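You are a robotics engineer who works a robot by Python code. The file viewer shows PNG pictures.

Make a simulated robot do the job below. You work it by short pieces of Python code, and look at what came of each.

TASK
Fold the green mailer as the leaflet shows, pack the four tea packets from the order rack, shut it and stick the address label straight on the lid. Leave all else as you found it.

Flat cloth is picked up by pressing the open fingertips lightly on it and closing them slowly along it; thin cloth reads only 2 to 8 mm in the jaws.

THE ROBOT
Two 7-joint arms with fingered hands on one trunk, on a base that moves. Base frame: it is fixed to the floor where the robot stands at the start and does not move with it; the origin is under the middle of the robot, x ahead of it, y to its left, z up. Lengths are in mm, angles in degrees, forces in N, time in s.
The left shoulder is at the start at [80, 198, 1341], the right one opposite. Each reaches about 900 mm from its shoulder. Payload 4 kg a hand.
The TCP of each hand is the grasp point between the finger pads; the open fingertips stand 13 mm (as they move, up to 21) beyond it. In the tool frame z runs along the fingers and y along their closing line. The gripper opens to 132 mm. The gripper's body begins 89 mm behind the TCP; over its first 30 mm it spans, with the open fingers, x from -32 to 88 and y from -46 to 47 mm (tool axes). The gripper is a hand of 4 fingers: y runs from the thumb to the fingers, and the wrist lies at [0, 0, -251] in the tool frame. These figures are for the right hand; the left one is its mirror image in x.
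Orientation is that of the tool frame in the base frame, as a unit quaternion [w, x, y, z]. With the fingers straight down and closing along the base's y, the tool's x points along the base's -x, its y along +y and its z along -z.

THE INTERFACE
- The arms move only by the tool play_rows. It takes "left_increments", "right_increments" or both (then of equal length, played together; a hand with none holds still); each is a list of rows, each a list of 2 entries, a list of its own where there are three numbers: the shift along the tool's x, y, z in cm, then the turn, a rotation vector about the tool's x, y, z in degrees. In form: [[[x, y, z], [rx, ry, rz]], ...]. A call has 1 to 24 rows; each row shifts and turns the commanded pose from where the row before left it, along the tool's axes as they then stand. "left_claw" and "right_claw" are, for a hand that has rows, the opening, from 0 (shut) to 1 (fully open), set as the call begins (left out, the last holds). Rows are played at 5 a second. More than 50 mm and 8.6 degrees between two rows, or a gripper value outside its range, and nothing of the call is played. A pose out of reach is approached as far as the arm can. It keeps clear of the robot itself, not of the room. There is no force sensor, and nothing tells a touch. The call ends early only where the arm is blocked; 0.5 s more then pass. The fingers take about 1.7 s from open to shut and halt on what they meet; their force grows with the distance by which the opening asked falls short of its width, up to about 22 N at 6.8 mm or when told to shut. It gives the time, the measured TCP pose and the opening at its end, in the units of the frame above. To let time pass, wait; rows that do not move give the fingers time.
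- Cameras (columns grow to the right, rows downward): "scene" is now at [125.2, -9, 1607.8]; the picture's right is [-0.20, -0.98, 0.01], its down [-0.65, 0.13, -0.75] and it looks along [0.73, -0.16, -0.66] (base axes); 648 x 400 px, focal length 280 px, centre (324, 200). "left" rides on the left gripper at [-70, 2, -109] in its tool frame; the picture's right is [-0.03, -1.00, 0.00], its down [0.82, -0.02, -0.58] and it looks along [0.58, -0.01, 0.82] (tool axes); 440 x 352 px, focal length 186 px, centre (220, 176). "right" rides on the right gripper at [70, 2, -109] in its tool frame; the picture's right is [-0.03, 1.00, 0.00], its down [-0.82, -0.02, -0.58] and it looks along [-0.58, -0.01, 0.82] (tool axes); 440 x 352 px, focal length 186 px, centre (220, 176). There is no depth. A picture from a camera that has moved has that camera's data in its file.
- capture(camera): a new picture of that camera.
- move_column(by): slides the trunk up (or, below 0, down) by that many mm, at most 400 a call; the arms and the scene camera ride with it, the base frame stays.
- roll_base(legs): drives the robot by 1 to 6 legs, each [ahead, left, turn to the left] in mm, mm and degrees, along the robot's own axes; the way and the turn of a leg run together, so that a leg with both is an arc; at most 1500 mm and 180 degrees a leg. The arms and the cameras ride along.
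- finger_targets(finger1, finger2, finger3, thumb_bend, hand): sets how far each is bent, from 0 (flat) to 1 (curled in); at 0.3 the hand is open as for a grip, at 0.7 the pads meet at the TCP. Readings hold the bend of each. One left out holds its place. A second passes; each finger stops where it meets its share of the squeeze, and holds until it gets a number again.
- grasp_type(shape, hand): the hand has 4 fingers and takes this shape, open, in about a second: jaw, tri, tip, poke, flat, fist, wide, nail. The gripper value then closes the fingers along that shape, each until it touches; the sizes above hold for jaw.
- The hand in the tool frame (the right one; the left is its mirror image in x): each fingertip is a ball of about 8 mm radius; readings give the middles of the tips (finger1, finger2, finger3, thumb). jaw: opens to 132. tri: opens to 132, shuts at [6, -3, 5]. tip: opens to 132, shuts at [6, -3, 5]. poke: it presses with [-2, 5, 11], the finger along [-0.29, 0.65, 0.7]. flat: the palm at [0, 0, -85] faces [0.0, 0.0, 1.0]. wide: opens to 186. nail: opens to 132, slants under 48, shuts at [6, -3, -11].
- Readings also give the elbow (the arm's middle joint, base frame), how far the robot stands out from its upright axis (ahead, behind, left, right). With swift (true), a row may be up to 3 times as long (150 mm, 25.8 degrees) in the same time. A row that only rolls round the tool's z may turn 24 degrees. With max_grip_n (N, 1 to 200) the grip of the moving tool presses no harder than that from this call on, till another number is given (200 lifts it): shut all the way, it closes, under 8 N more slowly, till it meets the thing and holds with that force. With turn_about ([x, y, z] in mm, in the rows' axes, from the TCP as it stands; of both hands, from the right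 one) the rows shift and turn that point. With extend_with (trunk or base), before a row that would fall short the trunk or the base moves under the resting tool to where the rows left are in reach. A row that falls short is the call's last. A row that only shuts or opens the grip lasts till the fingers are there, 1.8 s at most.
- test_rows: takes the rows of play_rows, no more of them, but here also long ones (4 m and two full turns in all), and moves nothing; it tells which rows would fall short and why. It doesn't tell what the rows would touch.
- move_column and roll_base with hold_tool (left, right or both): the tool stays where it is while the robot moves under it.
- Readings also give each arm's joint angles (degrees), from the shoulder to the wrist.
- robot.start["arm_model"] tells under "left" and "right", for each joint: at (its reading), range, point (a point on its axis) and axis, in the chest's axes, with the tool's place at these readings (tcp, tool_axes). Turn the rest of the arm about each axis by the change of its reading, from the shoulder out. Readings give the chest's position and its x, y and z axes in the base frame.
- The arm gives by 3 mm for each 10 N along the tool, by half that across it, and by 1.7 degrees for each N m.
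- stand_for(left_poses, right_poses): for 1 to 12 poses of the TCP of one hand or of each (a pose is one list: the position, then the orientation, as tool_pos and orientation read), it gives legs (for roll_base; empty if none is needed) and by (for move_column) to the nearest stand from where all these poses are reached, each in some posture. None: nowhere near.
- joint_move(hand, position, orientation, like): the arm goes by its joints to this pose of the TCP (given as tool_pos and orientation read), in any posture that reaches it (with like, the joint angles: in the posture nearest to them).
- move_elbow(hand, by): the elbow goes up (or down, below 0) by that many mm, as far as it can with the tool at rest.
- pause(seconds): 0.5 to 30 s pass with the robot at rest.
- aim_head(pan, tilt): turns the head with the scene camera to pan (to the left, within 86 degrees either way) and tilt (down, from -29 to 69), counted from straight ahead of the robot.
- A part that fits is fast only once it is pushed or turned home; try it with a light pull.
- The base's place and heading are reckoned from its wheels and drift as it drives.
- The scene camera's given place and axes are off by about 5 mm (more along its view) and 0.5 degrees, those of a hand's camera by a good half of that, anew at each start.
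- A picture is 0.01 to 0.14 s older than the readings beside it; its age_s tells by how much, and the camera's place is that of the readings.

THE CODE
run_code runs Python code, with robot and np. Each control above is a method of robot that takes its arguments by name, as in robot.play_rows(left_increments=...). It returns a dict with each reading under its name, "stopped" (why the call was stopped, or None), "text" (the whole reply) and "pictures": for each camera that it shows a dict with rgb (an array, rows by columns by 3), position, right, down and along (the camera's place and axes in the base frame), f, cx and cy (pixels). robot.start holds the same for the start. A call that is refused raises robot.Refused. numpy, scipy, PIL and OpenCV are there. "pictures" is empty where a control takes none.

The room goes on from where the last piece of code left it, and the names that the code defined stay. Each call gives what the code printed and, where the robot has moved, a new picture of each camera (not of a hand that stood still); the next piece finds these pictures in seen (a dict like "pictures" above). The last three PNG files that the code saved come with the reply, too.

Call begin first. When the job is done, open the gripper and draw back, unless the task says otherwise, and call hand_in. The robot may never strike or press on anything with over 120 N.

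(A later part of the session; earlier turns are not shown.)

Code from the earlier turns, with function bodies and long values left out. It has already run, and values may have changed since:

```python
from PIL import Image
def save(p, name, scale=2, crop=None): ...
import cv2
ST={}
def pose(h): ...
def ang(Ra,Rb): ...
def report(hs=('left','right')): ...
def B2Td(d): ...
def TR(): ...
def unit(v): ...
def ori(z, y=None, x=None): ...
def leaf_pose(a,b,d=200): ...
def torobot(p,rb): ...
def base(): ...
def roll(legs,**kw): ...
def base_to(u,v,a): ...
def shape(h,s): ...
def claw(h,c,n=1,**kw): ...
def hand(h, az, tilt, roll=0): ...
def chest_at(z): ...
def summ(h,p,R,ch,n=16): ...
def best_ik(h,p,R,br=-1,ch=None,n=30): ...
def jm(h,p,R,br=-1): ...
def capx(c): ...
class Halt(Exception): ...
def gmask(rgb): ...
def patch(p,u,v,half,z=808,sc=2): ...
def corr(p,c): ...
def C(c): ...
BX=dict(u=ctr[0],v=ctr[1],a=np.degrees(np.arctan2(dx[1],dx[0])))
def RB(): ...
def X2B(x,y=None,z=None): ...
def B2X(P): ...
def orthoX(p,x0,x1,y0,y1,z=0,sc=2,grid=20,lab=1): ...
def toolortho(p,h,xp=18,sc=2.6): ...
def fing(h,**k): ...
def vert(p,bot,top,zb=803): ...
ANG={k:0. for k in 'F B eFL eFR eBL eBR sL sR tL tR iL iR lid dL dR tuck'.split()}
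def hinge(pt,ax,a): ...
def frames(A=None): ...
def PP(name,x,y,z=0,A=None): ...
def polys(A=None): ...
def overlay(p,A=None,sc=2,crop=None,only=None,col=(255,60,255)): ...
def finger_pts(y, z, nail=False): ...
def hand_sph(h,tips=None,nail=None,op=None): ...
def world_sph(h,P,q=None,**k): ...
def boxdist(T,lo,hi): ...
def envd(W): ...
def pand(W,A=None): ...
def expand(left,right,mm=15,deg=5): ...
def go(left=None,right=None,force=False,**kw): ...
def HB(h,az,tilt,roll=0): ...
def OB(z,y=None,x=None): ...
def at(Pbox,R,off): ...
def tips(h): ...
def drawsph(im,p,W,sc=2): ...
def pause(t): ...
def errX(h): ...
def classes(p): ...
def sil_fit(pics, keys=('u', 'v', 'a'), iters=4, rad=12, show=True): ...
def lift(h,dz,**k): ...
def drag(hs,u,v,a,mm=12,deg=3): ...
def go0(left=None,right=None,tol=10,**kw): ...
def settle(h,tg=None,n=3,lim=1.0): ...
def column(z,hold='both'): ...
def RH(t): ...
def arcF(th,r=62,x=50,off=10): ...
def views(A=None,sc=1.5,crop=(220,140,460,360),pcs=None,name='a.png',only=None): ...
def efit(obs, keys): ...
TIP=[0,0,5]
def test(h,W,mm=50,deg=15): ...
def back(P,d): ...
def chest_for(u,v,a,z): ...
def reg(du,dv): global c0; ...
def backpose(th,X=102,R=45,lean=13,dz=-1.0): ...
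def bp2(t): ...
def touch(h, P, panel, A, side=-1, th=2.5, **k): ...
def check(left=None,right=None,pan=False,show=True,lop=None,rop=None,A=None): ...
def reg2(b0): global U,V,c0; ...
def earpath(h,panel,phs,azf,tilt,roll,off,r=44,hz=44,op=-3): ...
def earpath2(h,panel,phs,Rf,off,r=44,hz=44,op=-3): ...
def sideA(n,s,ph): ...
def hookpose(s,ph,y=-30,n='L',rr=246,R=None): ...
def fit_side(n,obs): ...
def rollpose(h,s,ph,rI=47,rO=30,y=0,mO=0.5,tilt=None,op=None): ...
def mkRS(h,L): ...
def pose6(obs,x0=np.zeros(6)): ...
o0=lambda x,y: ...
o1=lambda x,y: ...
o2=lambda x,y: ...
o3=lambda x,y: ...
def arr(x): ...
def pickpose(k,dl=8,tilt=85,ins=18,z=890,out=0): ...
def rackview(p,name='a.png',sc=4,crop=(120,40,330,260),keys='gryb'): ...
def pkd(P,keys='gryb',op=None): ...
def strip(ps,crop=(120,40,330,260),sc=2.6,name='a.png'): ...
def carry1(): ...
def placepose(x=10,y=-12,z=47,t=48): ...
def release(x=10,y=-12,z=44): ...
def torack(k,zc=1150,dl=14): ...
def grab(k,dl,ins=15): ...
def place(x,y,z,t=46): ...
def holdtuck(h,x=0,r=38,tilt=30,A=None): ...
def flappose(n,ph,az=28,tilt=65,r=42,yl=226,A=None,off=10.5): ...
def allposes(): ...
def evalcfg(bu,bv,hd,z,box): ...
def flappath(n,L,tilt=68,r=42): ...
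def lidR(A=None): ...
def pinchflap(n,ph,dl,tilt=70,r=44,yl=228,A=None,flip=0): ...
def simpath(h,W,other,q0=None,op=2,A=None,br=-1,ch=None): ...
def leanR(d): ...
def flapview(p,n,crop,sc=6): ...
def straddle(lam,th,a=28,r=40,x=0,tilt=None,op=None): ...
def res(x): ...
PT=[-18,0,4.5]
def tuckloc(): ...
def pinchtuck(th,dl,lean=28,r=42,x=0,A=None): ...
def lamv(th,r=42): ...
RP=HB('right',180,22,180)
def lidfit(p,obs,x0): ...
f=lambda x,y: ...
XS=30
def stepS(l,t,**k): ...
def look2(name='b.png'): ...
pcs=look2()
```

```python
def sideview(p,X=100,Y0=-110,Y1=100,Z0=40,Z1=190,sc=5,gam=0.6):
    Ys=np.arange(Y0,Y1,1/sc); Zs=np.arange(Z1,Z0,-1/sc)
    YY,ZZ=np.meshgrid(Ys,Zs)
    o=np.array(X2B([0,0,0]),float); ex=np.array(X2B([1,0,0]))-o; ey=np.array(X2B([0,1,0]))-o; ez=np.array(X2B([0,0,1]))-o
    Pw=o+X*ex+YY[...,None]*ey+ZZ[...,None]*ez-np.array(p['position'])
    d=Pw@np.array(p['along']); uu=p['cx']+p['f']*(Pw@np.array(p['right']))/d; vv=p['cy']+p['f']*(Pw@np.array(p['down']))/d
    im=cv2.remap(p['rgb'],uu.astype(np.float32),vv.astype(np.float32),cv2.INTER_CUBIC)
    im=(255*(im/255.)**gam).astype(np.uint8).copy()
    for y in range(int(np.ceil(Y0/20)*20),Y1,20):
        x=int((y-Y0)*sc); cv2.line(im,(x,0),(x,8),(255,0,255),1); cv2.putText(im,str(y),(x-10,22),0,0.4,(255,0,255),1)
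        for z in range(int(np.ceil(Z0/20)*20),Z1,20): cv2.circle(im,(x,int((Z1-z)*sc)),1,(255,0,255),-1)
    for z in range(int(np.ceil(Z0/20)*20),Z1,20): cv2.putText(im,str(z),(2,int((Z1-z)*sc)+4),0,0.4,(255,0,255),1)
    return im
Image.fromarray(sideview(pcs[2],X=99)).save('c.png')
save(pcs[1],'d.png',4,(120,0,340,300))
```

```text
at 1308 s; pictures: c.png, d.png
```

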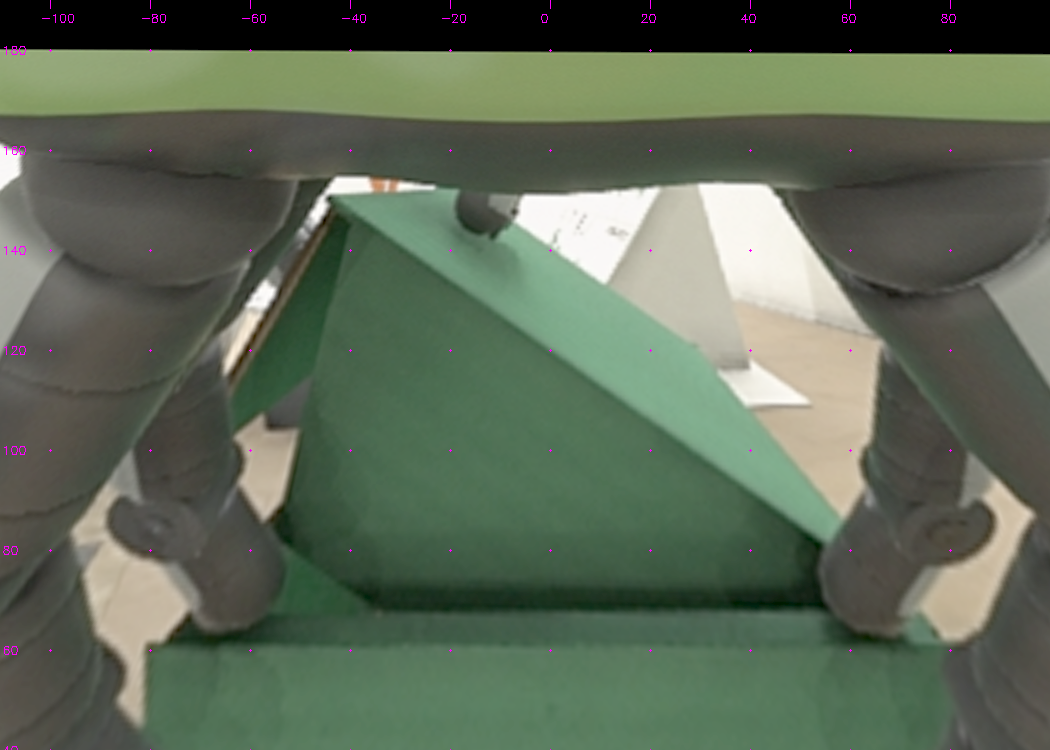

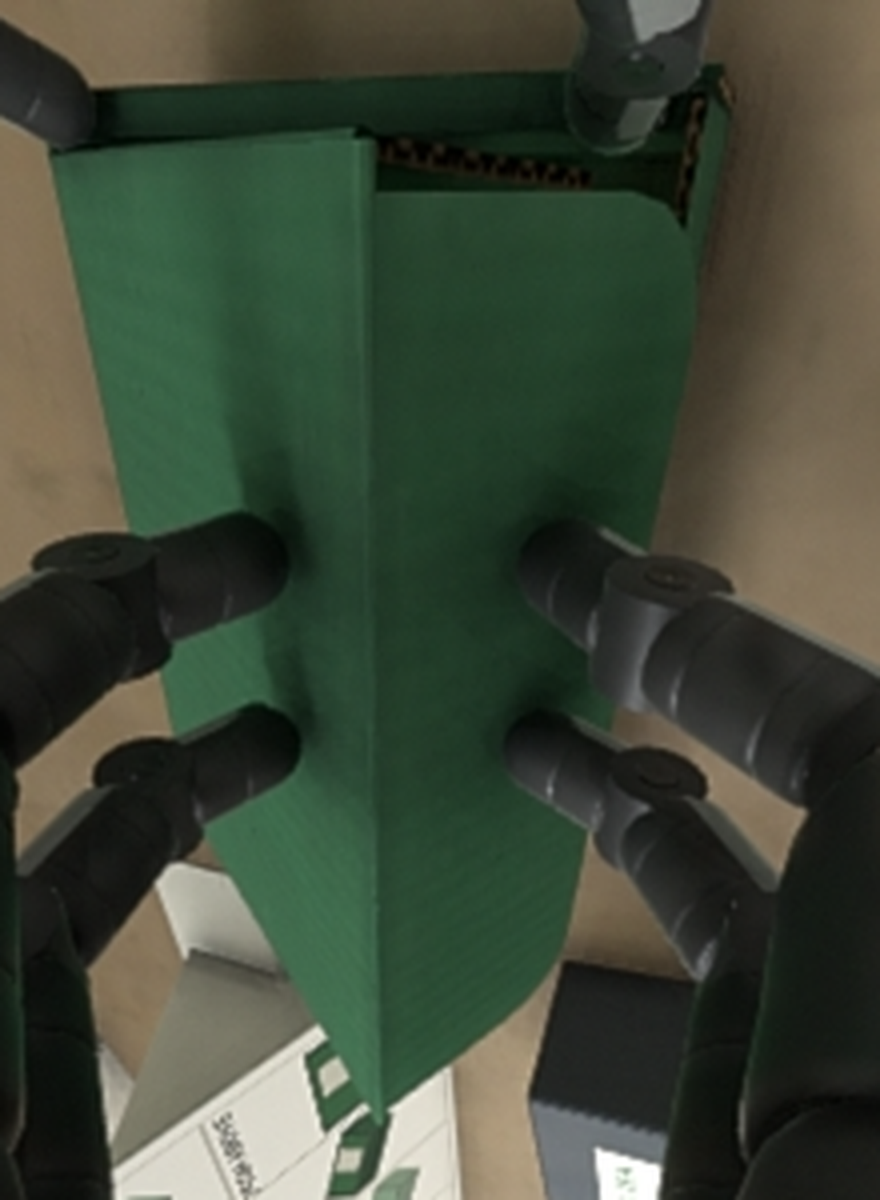

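```python
stepS(57,103); stepS(58,107); pcs=[C('scene'),C('left'),C('right')]
Image.fromarray(sideview(pcs[2],X=99)).save('c.png')
save(pcs[1],'d.png',4,(120,0,340,300))
print(tips('left'))
```

```text
57 103 45 26 46.3 [ 0.6 -2.7 -0.3] [-0.5  1.2  7. ]
58 107 43 29 43.1 [-0.6 -2.8 -0.4] [-0.6  1.1  6.9]
[[ 47.82 -14.29 141.99]
 [ 11.23 -14.47 142.67]
 [ 10.64 -67.46 113.28]
 [ 48.04 -65.74 113.1 ]]
at 1310 s; pictures: scene, left, c.png, d.png
```

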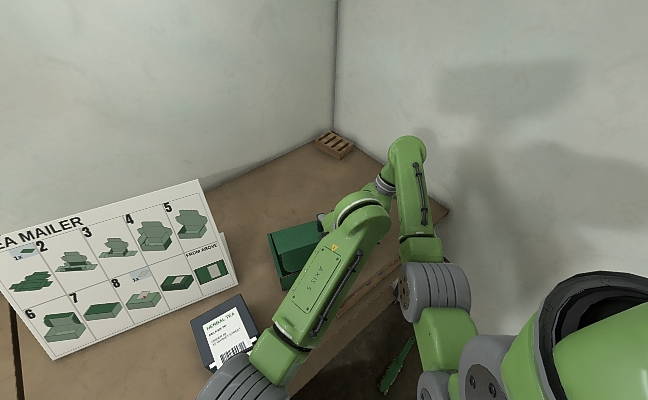

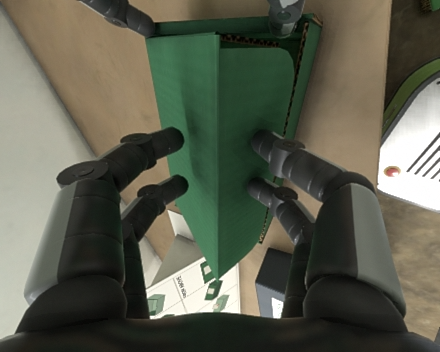

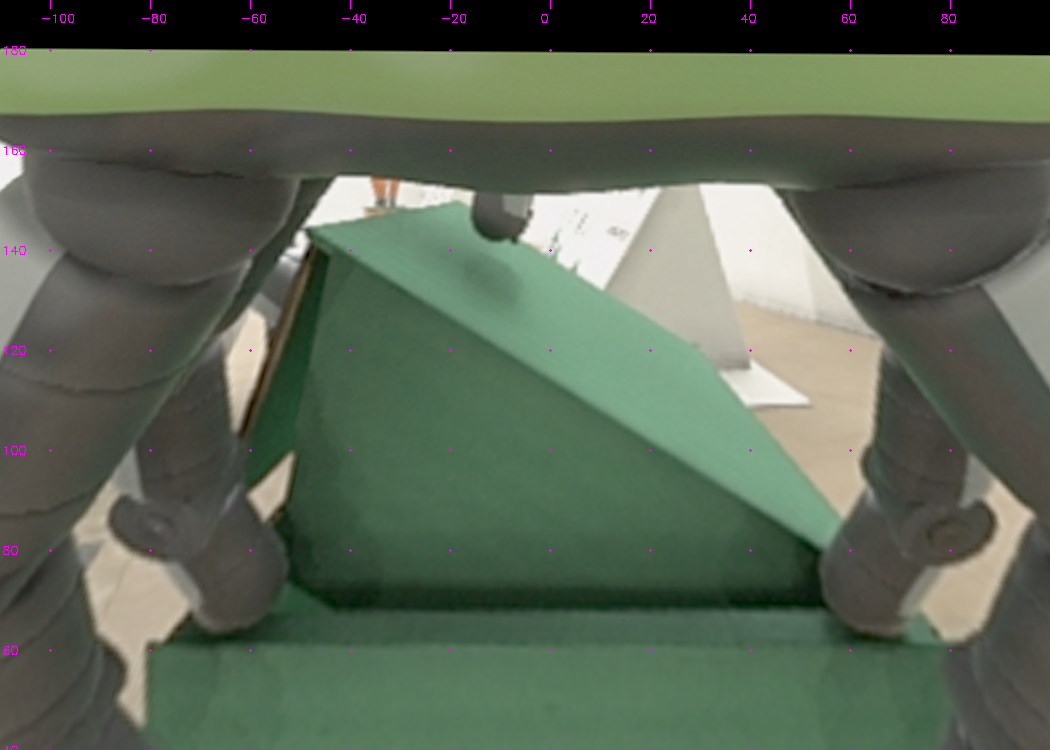

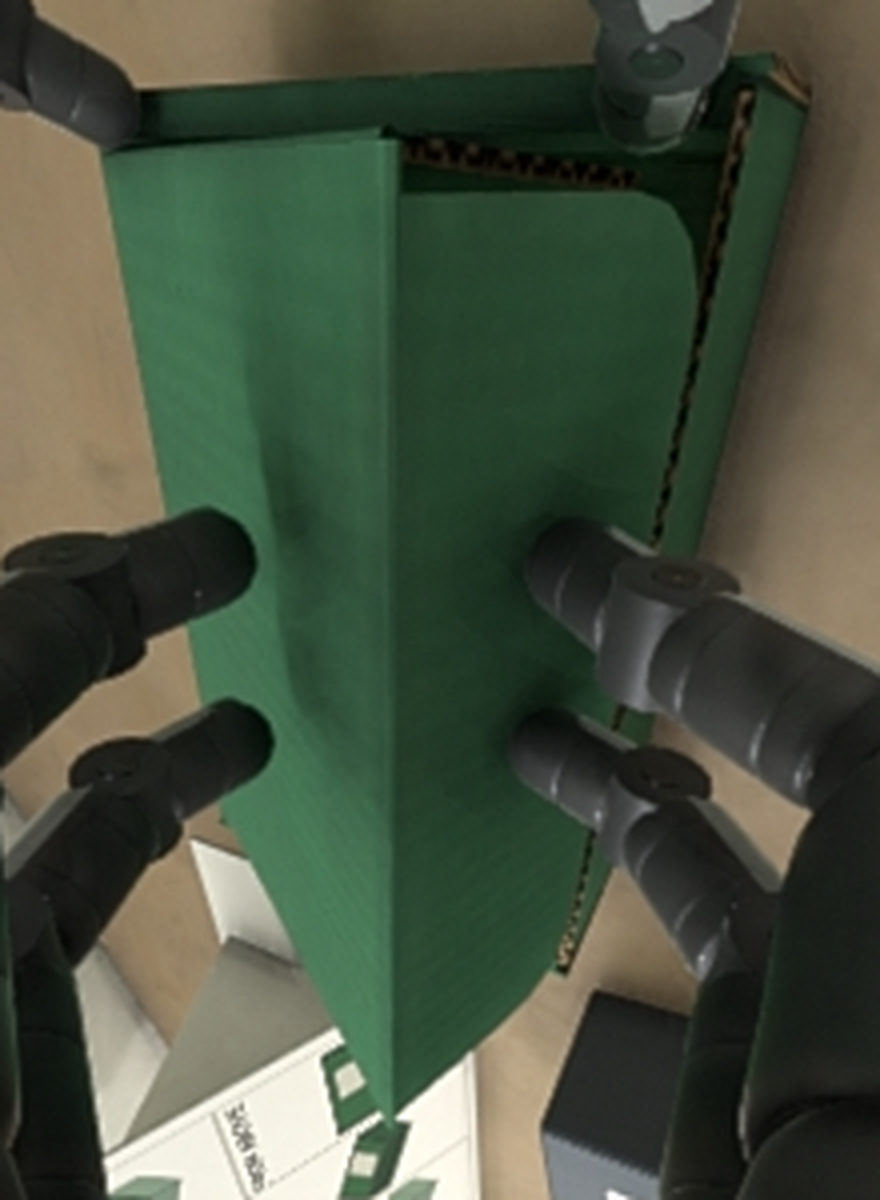

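```python
from scipy.optimize import brentq
def realS(lam,th,r=35,D=59.9,gap=8.7):
    el=np.radians(90-lam); c=np.array([71-140*np.cos(el),71+140*np.sin(el)])
    d=np.radians(180-lam-th); dv=np.array([-np.sin(d),-np.cos(d)]); nv=np.array([-np.cos(d),np.sin(d)])
    Pf=c+r*dv+8*nv; tip=c+66*dv
    lv=np.array([np.cos(el),-np.sin(el)]); ln=np.array([np.sin(el),np.cos(el)])
    a=brentq(lambda a:np.linalg.norm(c+a*lv+gap*ln-Pf)-D,10,90); Pr=c+a*lv+gap*ln
    tl=np.degrees(np.arctan2(*(Pr-Pf)[::-1]))
    return Pf,Pr,tl,tip
def stepR(lam,th,r=35,corr=(0,0)):
    Pf,Pr,tl,tip=realS(lam,th,r); m=(Pf+Pr)/2+np.array(corr)
    P=at([XS,m[0],m[1]],HB('left',90,tl,90),TIP); go(left=P,mm=3,deg=2,tol=None,force=True,quiet=True)
    t=tips('left'); print('want f',np.round(Pf,1),'r',np.round(Pr,1),'tip',np.round(tip,1),'got f',np.round(t[2:,1:].mean(0),1),'r',np.round(t[:2,1:].mean(0),1),ST['left_opening'],np.round(errX('right'),1))
def look3():
    global pcs
    pcs=[C('scene'),C('left'),C('right')]
    Image.fromarray(sideview(pcs[2],X=99)).save('c.png'); save(pcs[1],'d.png',3.5,(120,0,350,290))
stepR(59,106,corr=(2.0,0.3)); look3()
```

```text
want f [-65.8 111.4] r [ -8.5 128.9] tip [-66.1  79.4] got f [-66.3 111.6] r [ -8.8 128.9] 44.0 [-0.5  1.6  6.9]
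at 1312 s; pictures: scene, left, c.png, d.png
```

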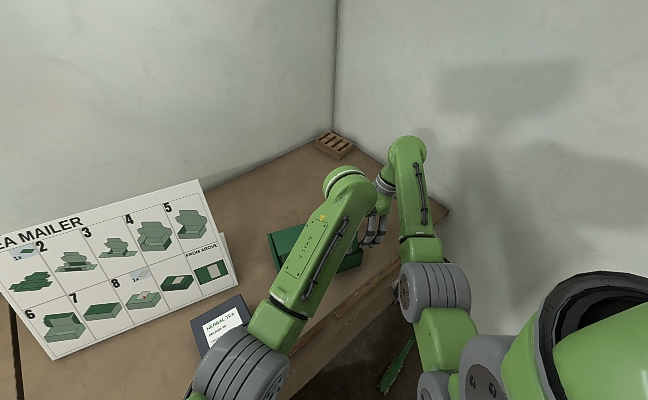

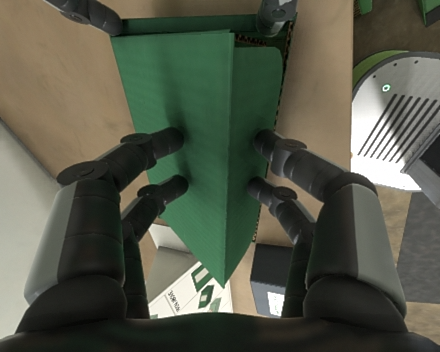

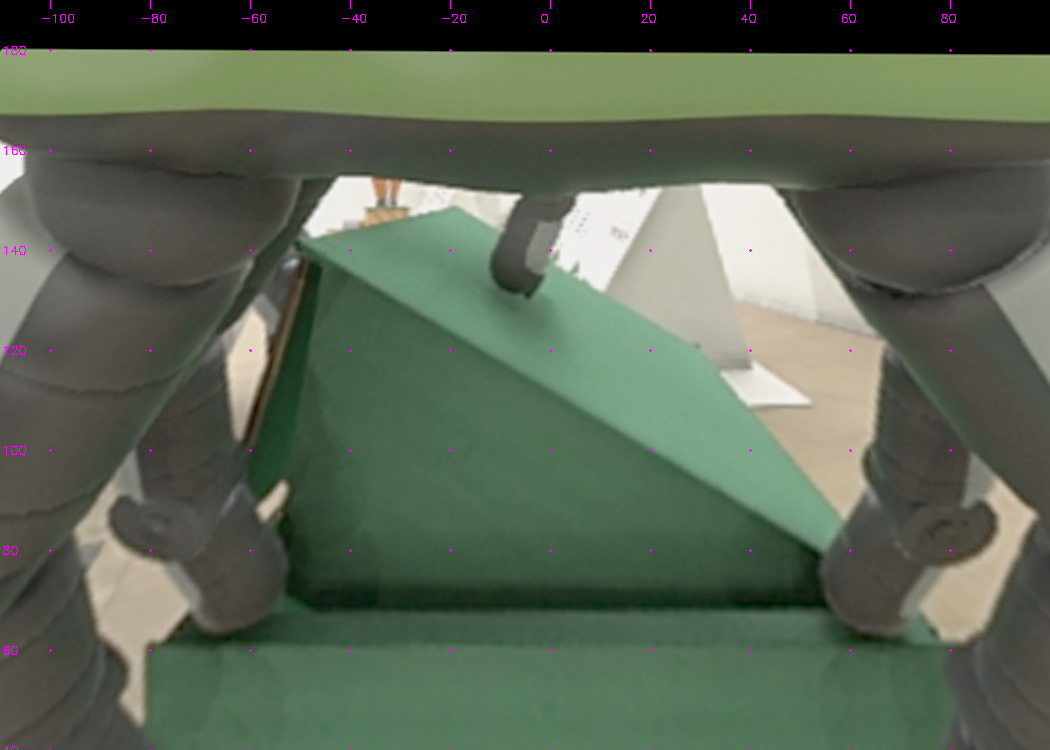

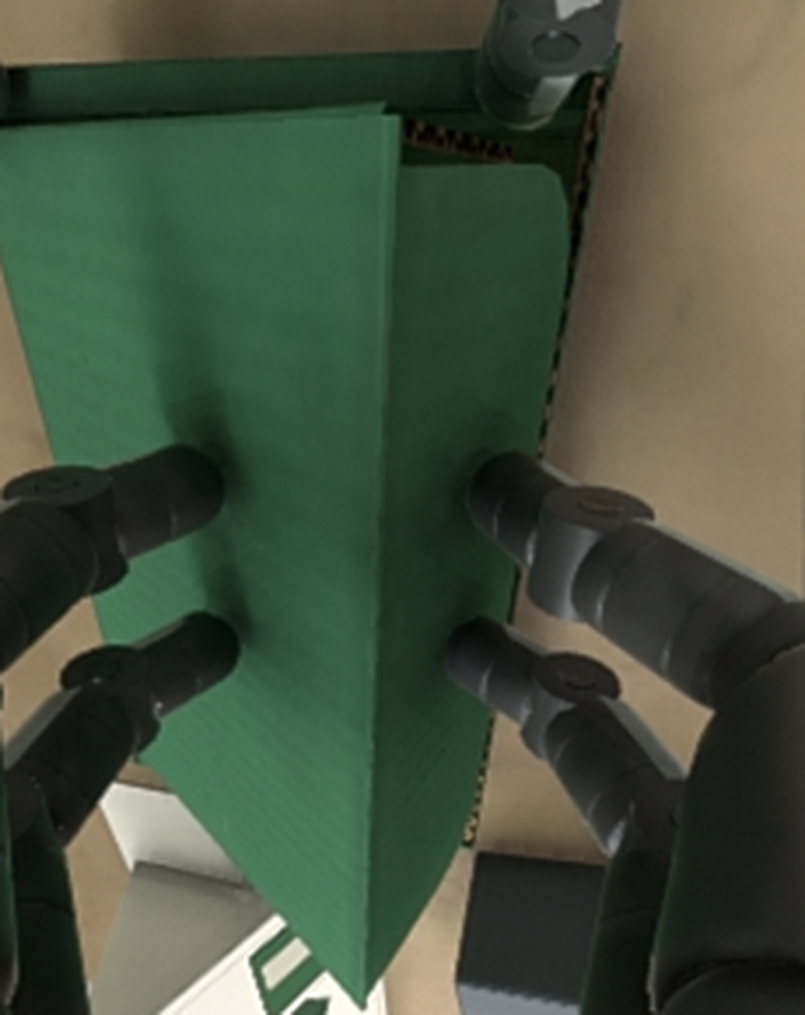

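```python
stepR(61,108.5,corr=(2.3,0.3)); look3(); print(B2X(pcs[1]['position']))
```

```text
want f [-65.7 105.9] r [ -9.  125.3] tip [-63.5  74. ] got f [-65.9 104.3] r [ -8.8 124.8] 42.7 [-0.6  1.6  6.5]
[101.42 -72.23 220.5 ]
at 1313 s; pictures: scene, left, c.png, d.png
```

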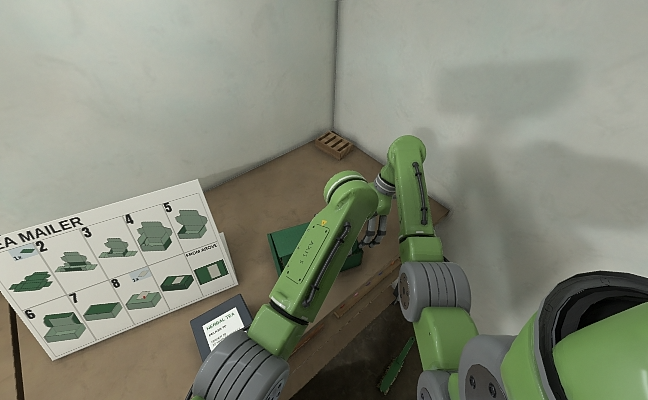

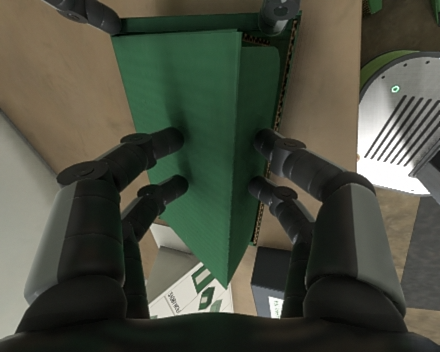

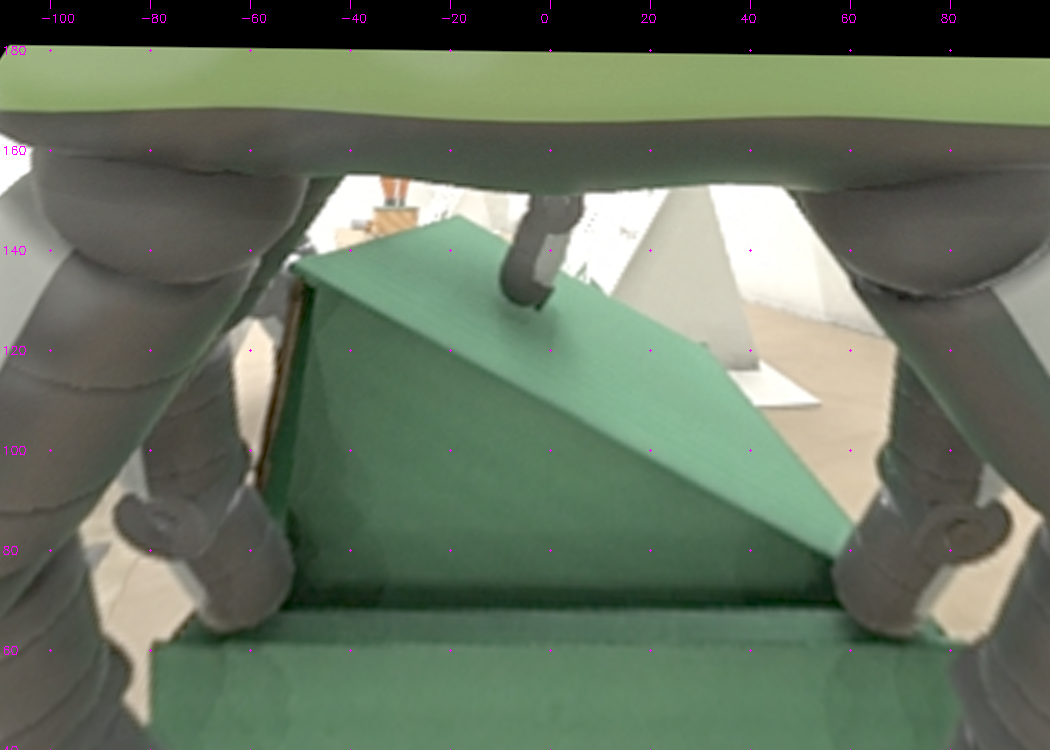

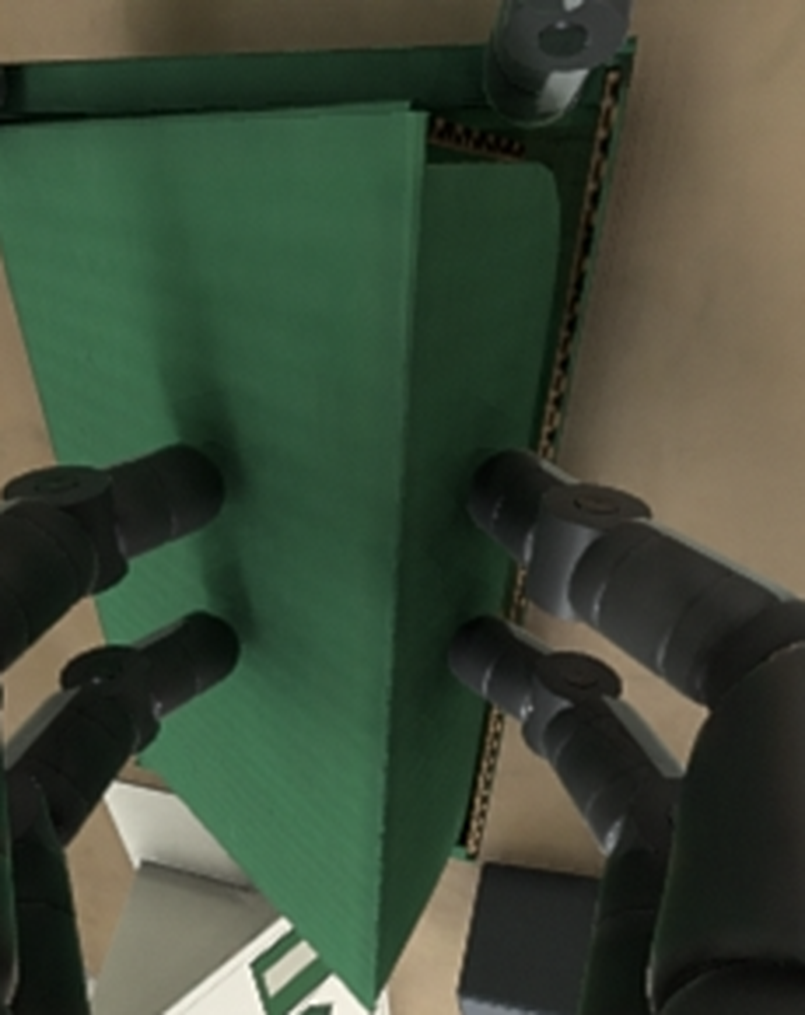

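```python
stepR(64,106.5,corr=(2.3,1.0)); stepR(68,104,corr=(2.3,1.0)); look3()
```

```text
want f [-68.5  99.2] r [-13.  121.6] tip [-65.7  67.3] got f [-64.9  99.6] r [-10.7 121.9] 43.2 [-0.5  1.5  6.8]
want f [-71.6  89.9] r [-17.8 116.3] tip [-68.   58.1] got f [-68.4  90.6] r [-15.9 116.5] 43.2 [-1.5  1.1  5.6]
at 1315 s; pictures: scene, left, c.png, d.png
```

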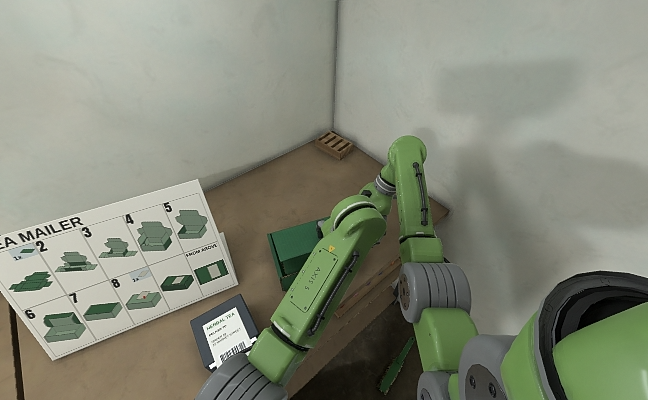

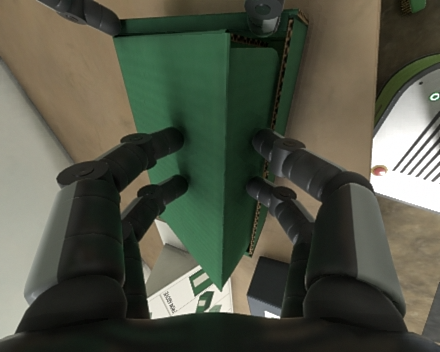

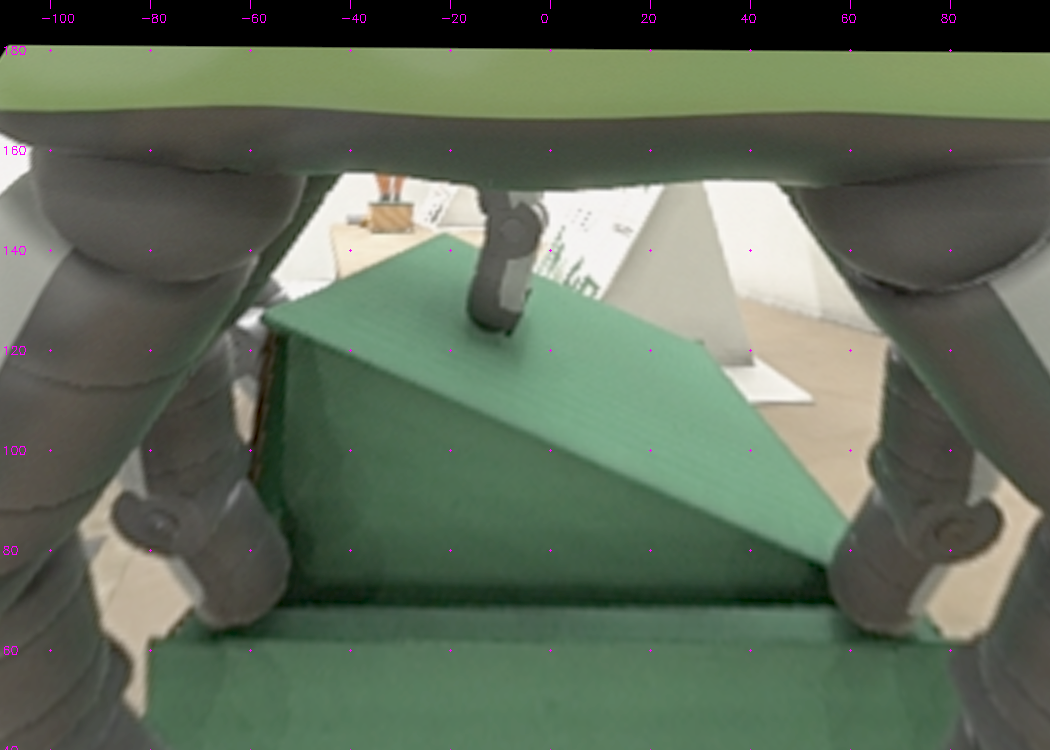

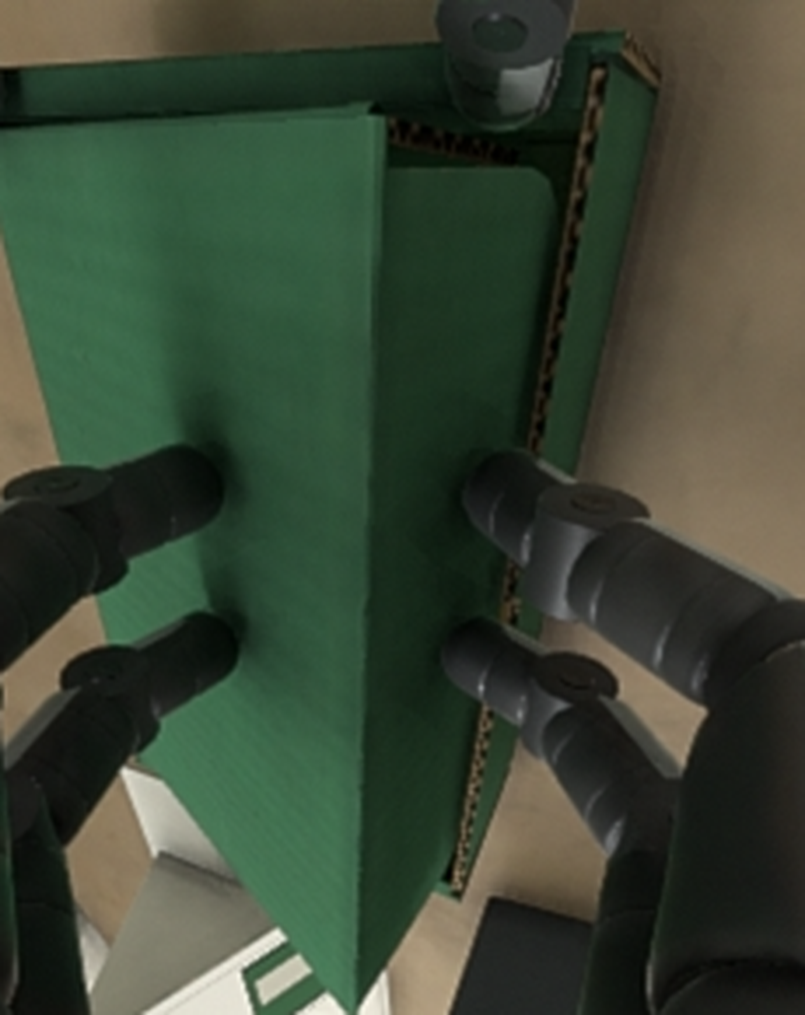

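```python
stepR(70,102,corr=(0.5,0.5))
fing('left',finger3=0.35,thumb_bend=0.35)
print(np.round(tips('left'),1)); look3()
```

```text
want f [-73.4  85.3] r [-20.5 113.6] tip [-69.7  53.5] got f [-72.5  85. ] r [-20.6 114.1] 42.4 [-1.6  1.   5.1]
[0.56, 0.56, 0.37, 0.37] [[-17.4, 31.4, 4.8], [18.4, 31.7, 6.3], [18.0, -61.7, 5.2], [-18.1, -68.0, 5.0]]
[[  46.6  -20.   114. ]
 [  10.8  -19.   113.2]
 [  10.6 -101.5   69.5]
 [  46.7 -107.2   66.3]]
at 1317 s; pictures: scene, left, c.png, d.png
```

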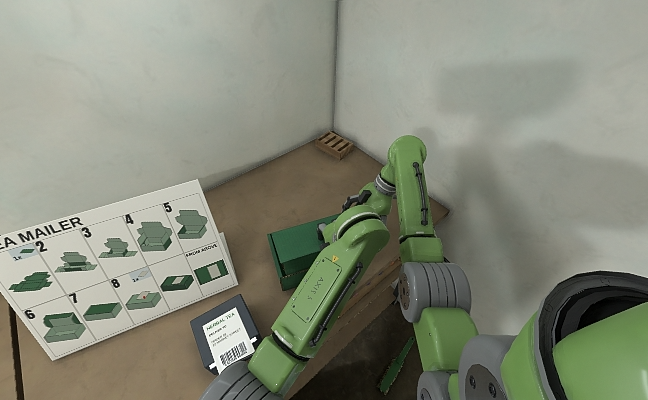

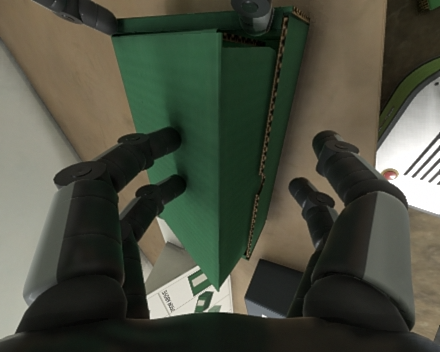

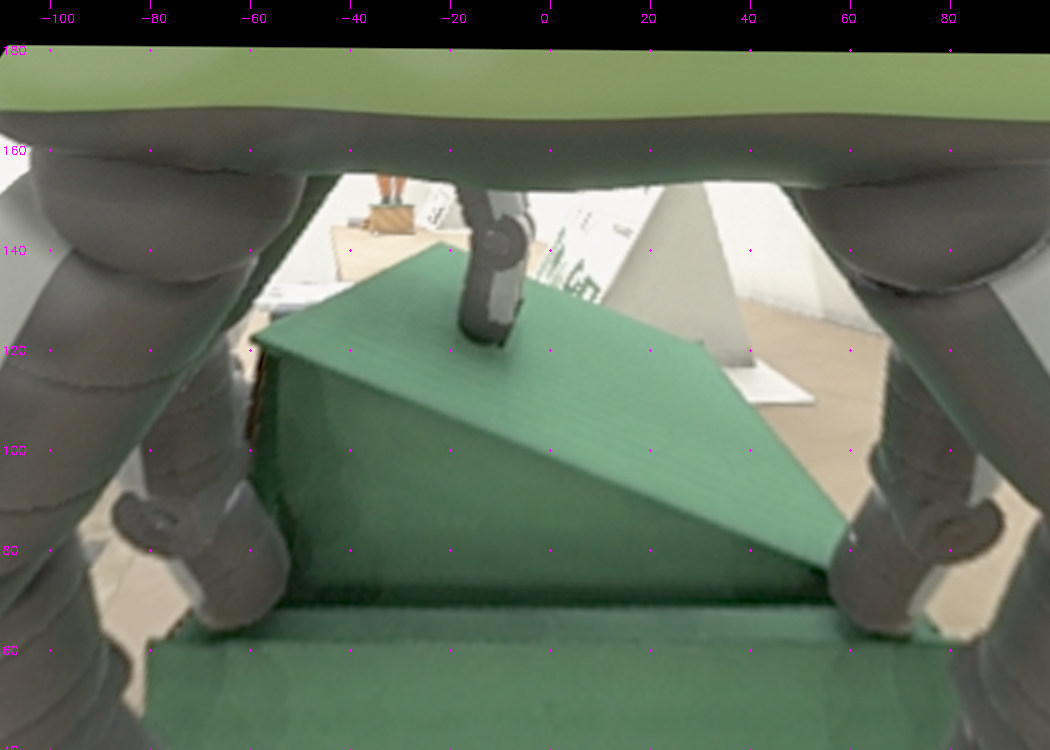

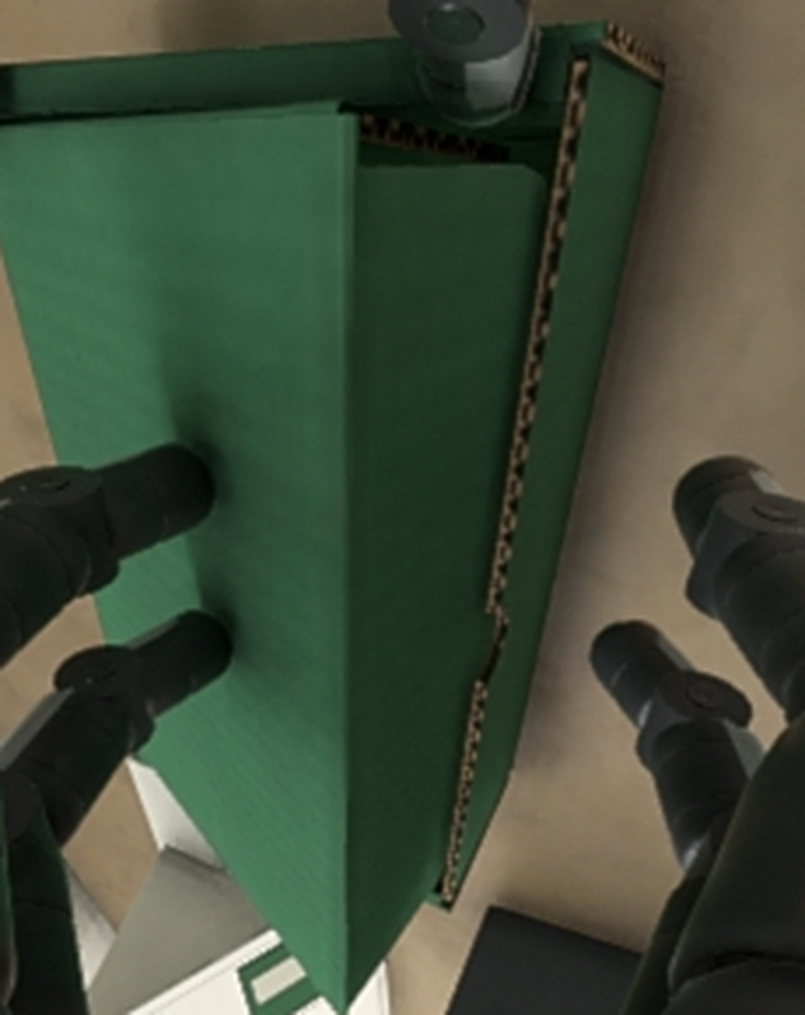

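```python
RT=np.array([0.5,31.5,5.5])
def pressL(lam,tl,rad=97.5,x=None):
    el=np.radians(90-lam); p=np.array([71-rad*np.cos(el)+8.5*np.sin(el),71+rad*np.sin(el)+8.5*np.cos(el)])
    P=at([XS if x is None else x,p[0],p[1]],HB('left',90,tl,90),RT); go(left=P,mm=4,deg=3,tol=None,force=True,quiet=True)
    t=tips('left'); print(lam,np.round(p,1),np.round(t[:2].mean(0),1),np.round(errX('left'),1),ST['left_fingertips'][:2],np.round(errX('right'),1)); ANG.update(lid=lam,tuck=min(102,180-lam))
pressL(75,25); pressL(81,20); look3()
```

```text
75 [-21.  104.4] [ 28.2 -22.2 104.4] [-2.  -1.7 -0.9] [[-17.6, 32.0, 5.5], [18.7, 32.6, 4.7]] [-1.6  0.9  5.4]
81 [-24.   94.6] [ 29.8 -24.   95.1] [-0.4 -0.6 -0.3] [[-17.6, 32.0, 5.5], [18.7, 32.6, 4.7]] [-1.5  0.9  5.3]
at 1319 s; pictures: scene, left, c.png, d.png
```

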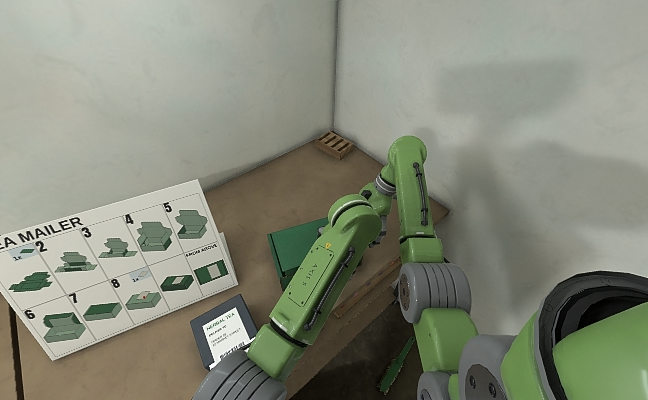

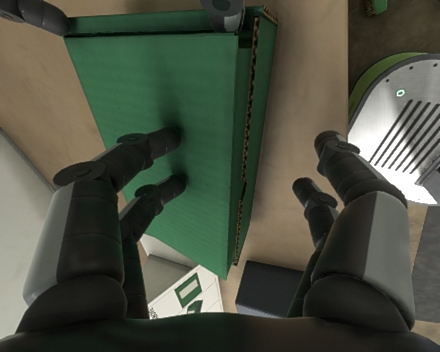

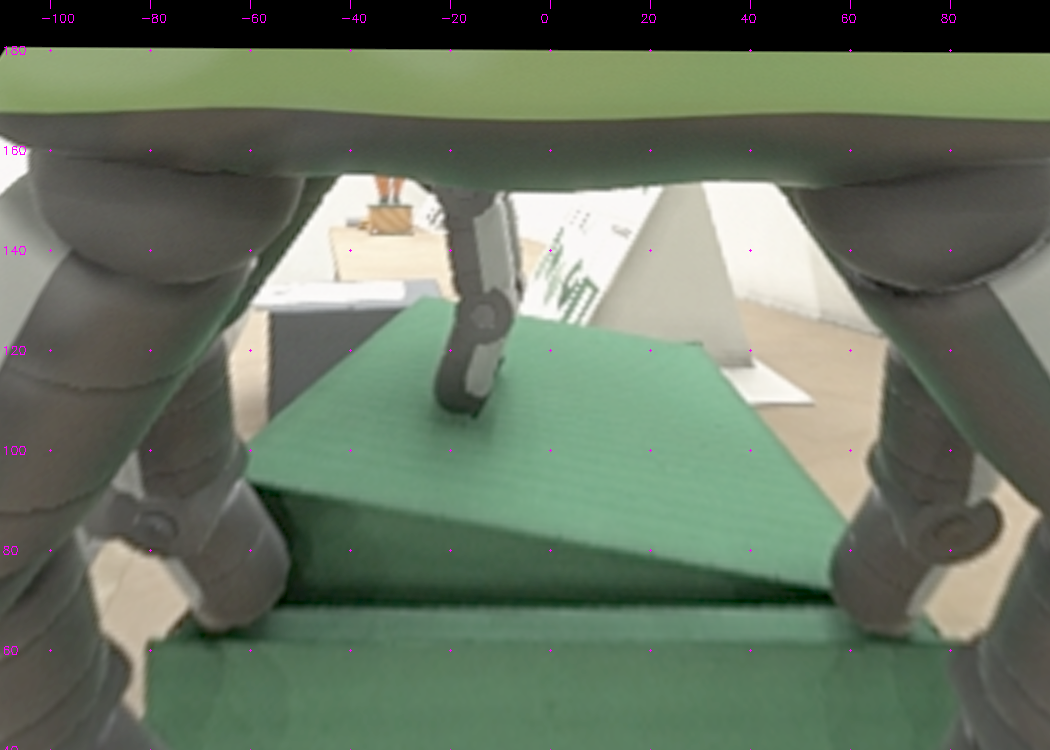

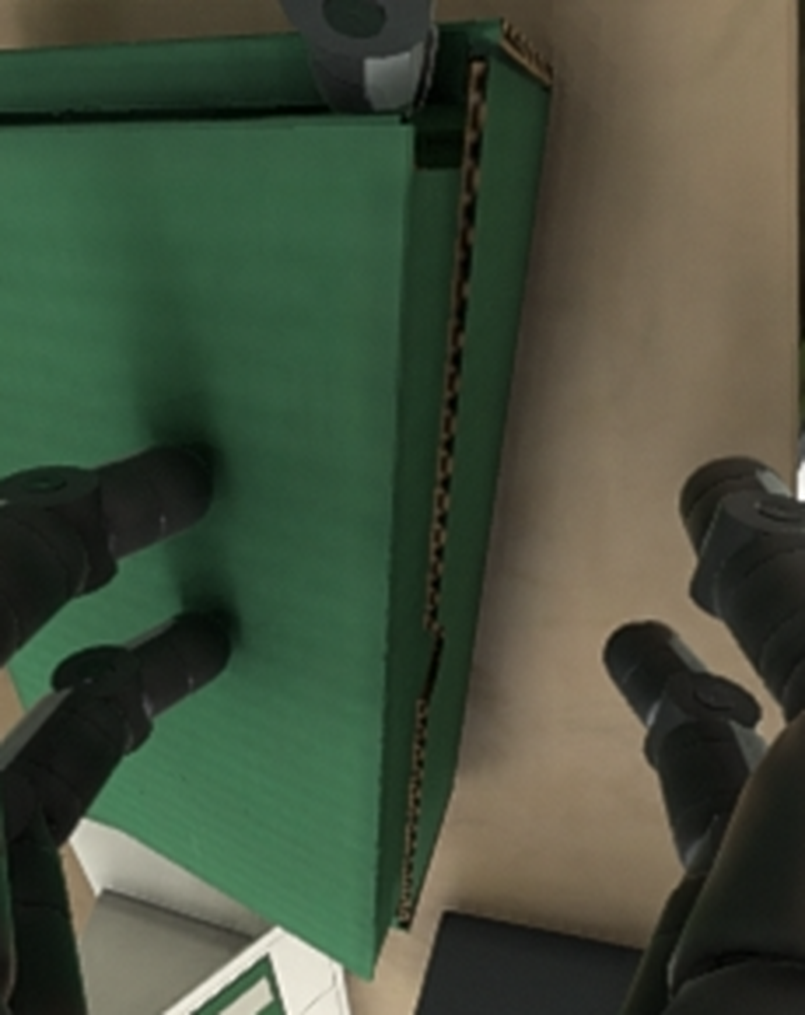

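```python
go(right=at([113,0,82],RP,PT),mm=4,deg=3,tol=None,force=True,quiet=True)
go(right=at([135,0,92],RP,PT),mm=8,deg=3,tol=None,force=True,quiet=True)
pressL(85,17); pressL(88,14); look3()
```

```text
85 [-25.4  88. ] [ 31.3 -26.2  87.9] [ 0.3 -0.4 -0.3] [[-18.5, 31.1, 5.4], [17.8, 31.1, 5.0]] [ 0.7 -1.1 -2.7]
88 [-26.1  82.9] [ 29.8 -26.1  82.5] [-1.3  0.6 -0.8] [[-18.5, 31.1, 5.4], [17.8, 31.1, 5.0]] [ 0.8 -1.  -2.8]
at 1323 s; pictures: scene, right, left, c.png, d.png
```

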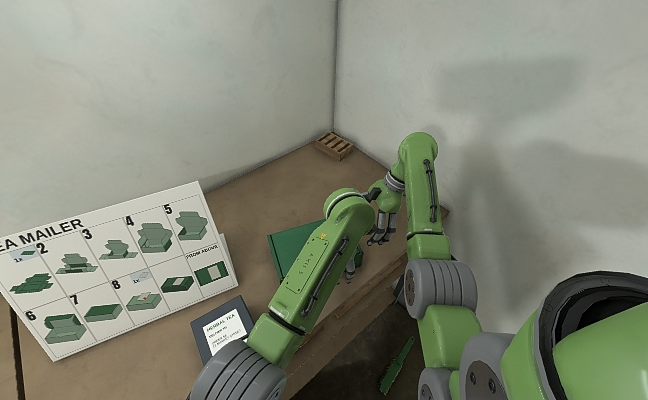

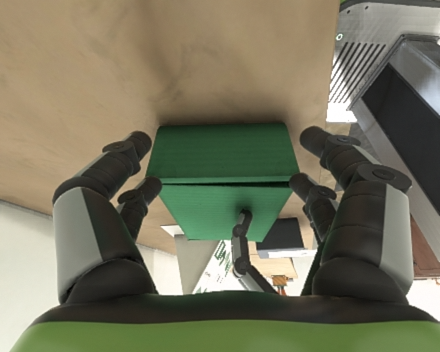

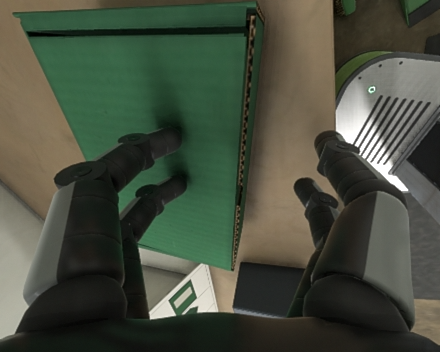

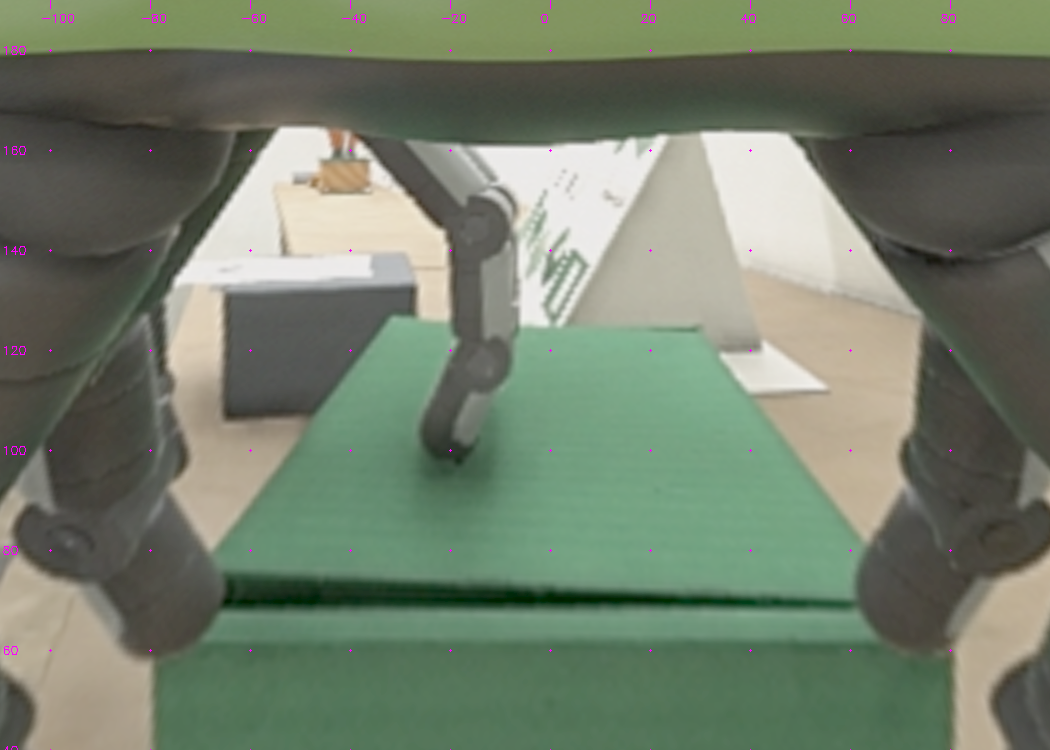

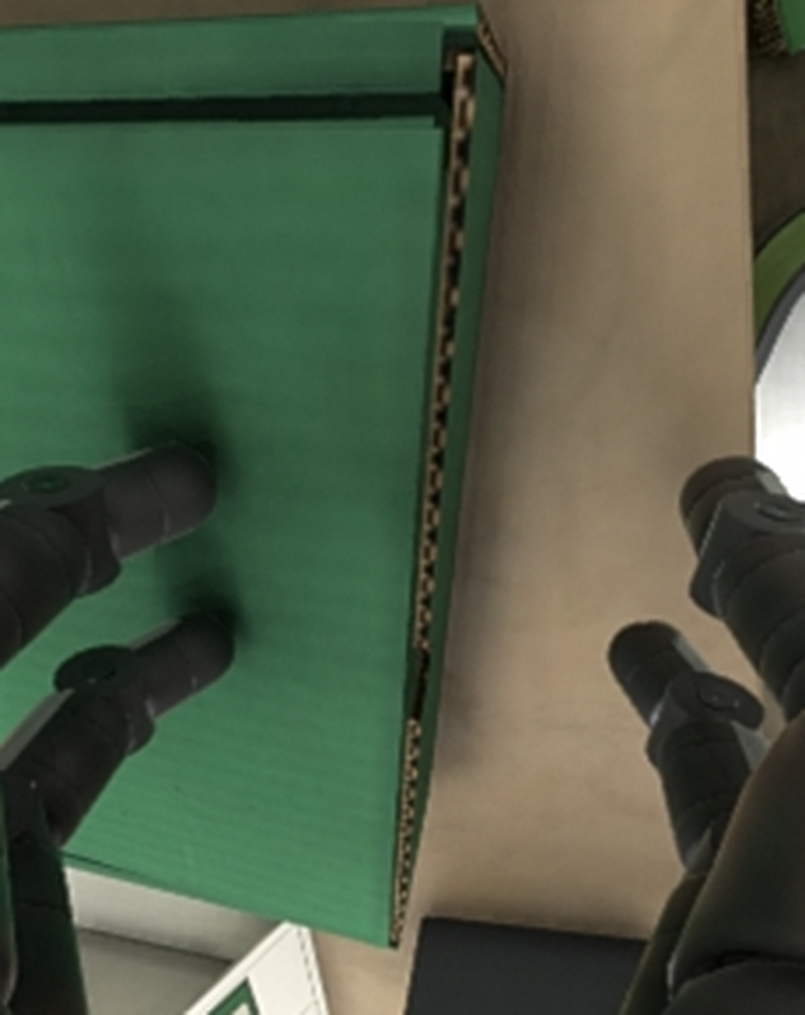

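```python
for l in (90,91.5,93,94.5):
    pressL(l,13)
    if errX('left')[2]>2.5: break
look3()
```

```text
90 [-26.5  79.5] [ 30.5 -27.5  78. ] [-0.6 -0.6 -1.8] [[-18.5, 31.1, 5.4], [17.8, 31.1, 5.0]] [ 0.8 -1.  -2.8]
91.5 [-26.7  76.9] [ 29.5 -27.2  77.9] [-1.6 -0.1  0.7] [[-18.5, 31.1, 5.4], [17.8, 31.1, 5.0]] [ 0.7 -1.2 -2.6]
93 [-26.8  74.4] [ 30.2 -27.5  75. ] [-0.8  0.3  0.5] [[-18.5, 31.1, 5.4], [17.9, 30.0, 5.3]] [ 0.6 -1.1 -2.7]
94.5 [-26.9  71.8] [ 30.1 -27.4  75.2] [-0.8  0.2  2.7] [[-18.5, 31.1, 5.4], [18.1, 30.6, 4.6]] [ 0.5 -1.3 -2.5]
at 1325 s; pictures: scene, left, c.png, d.png
```

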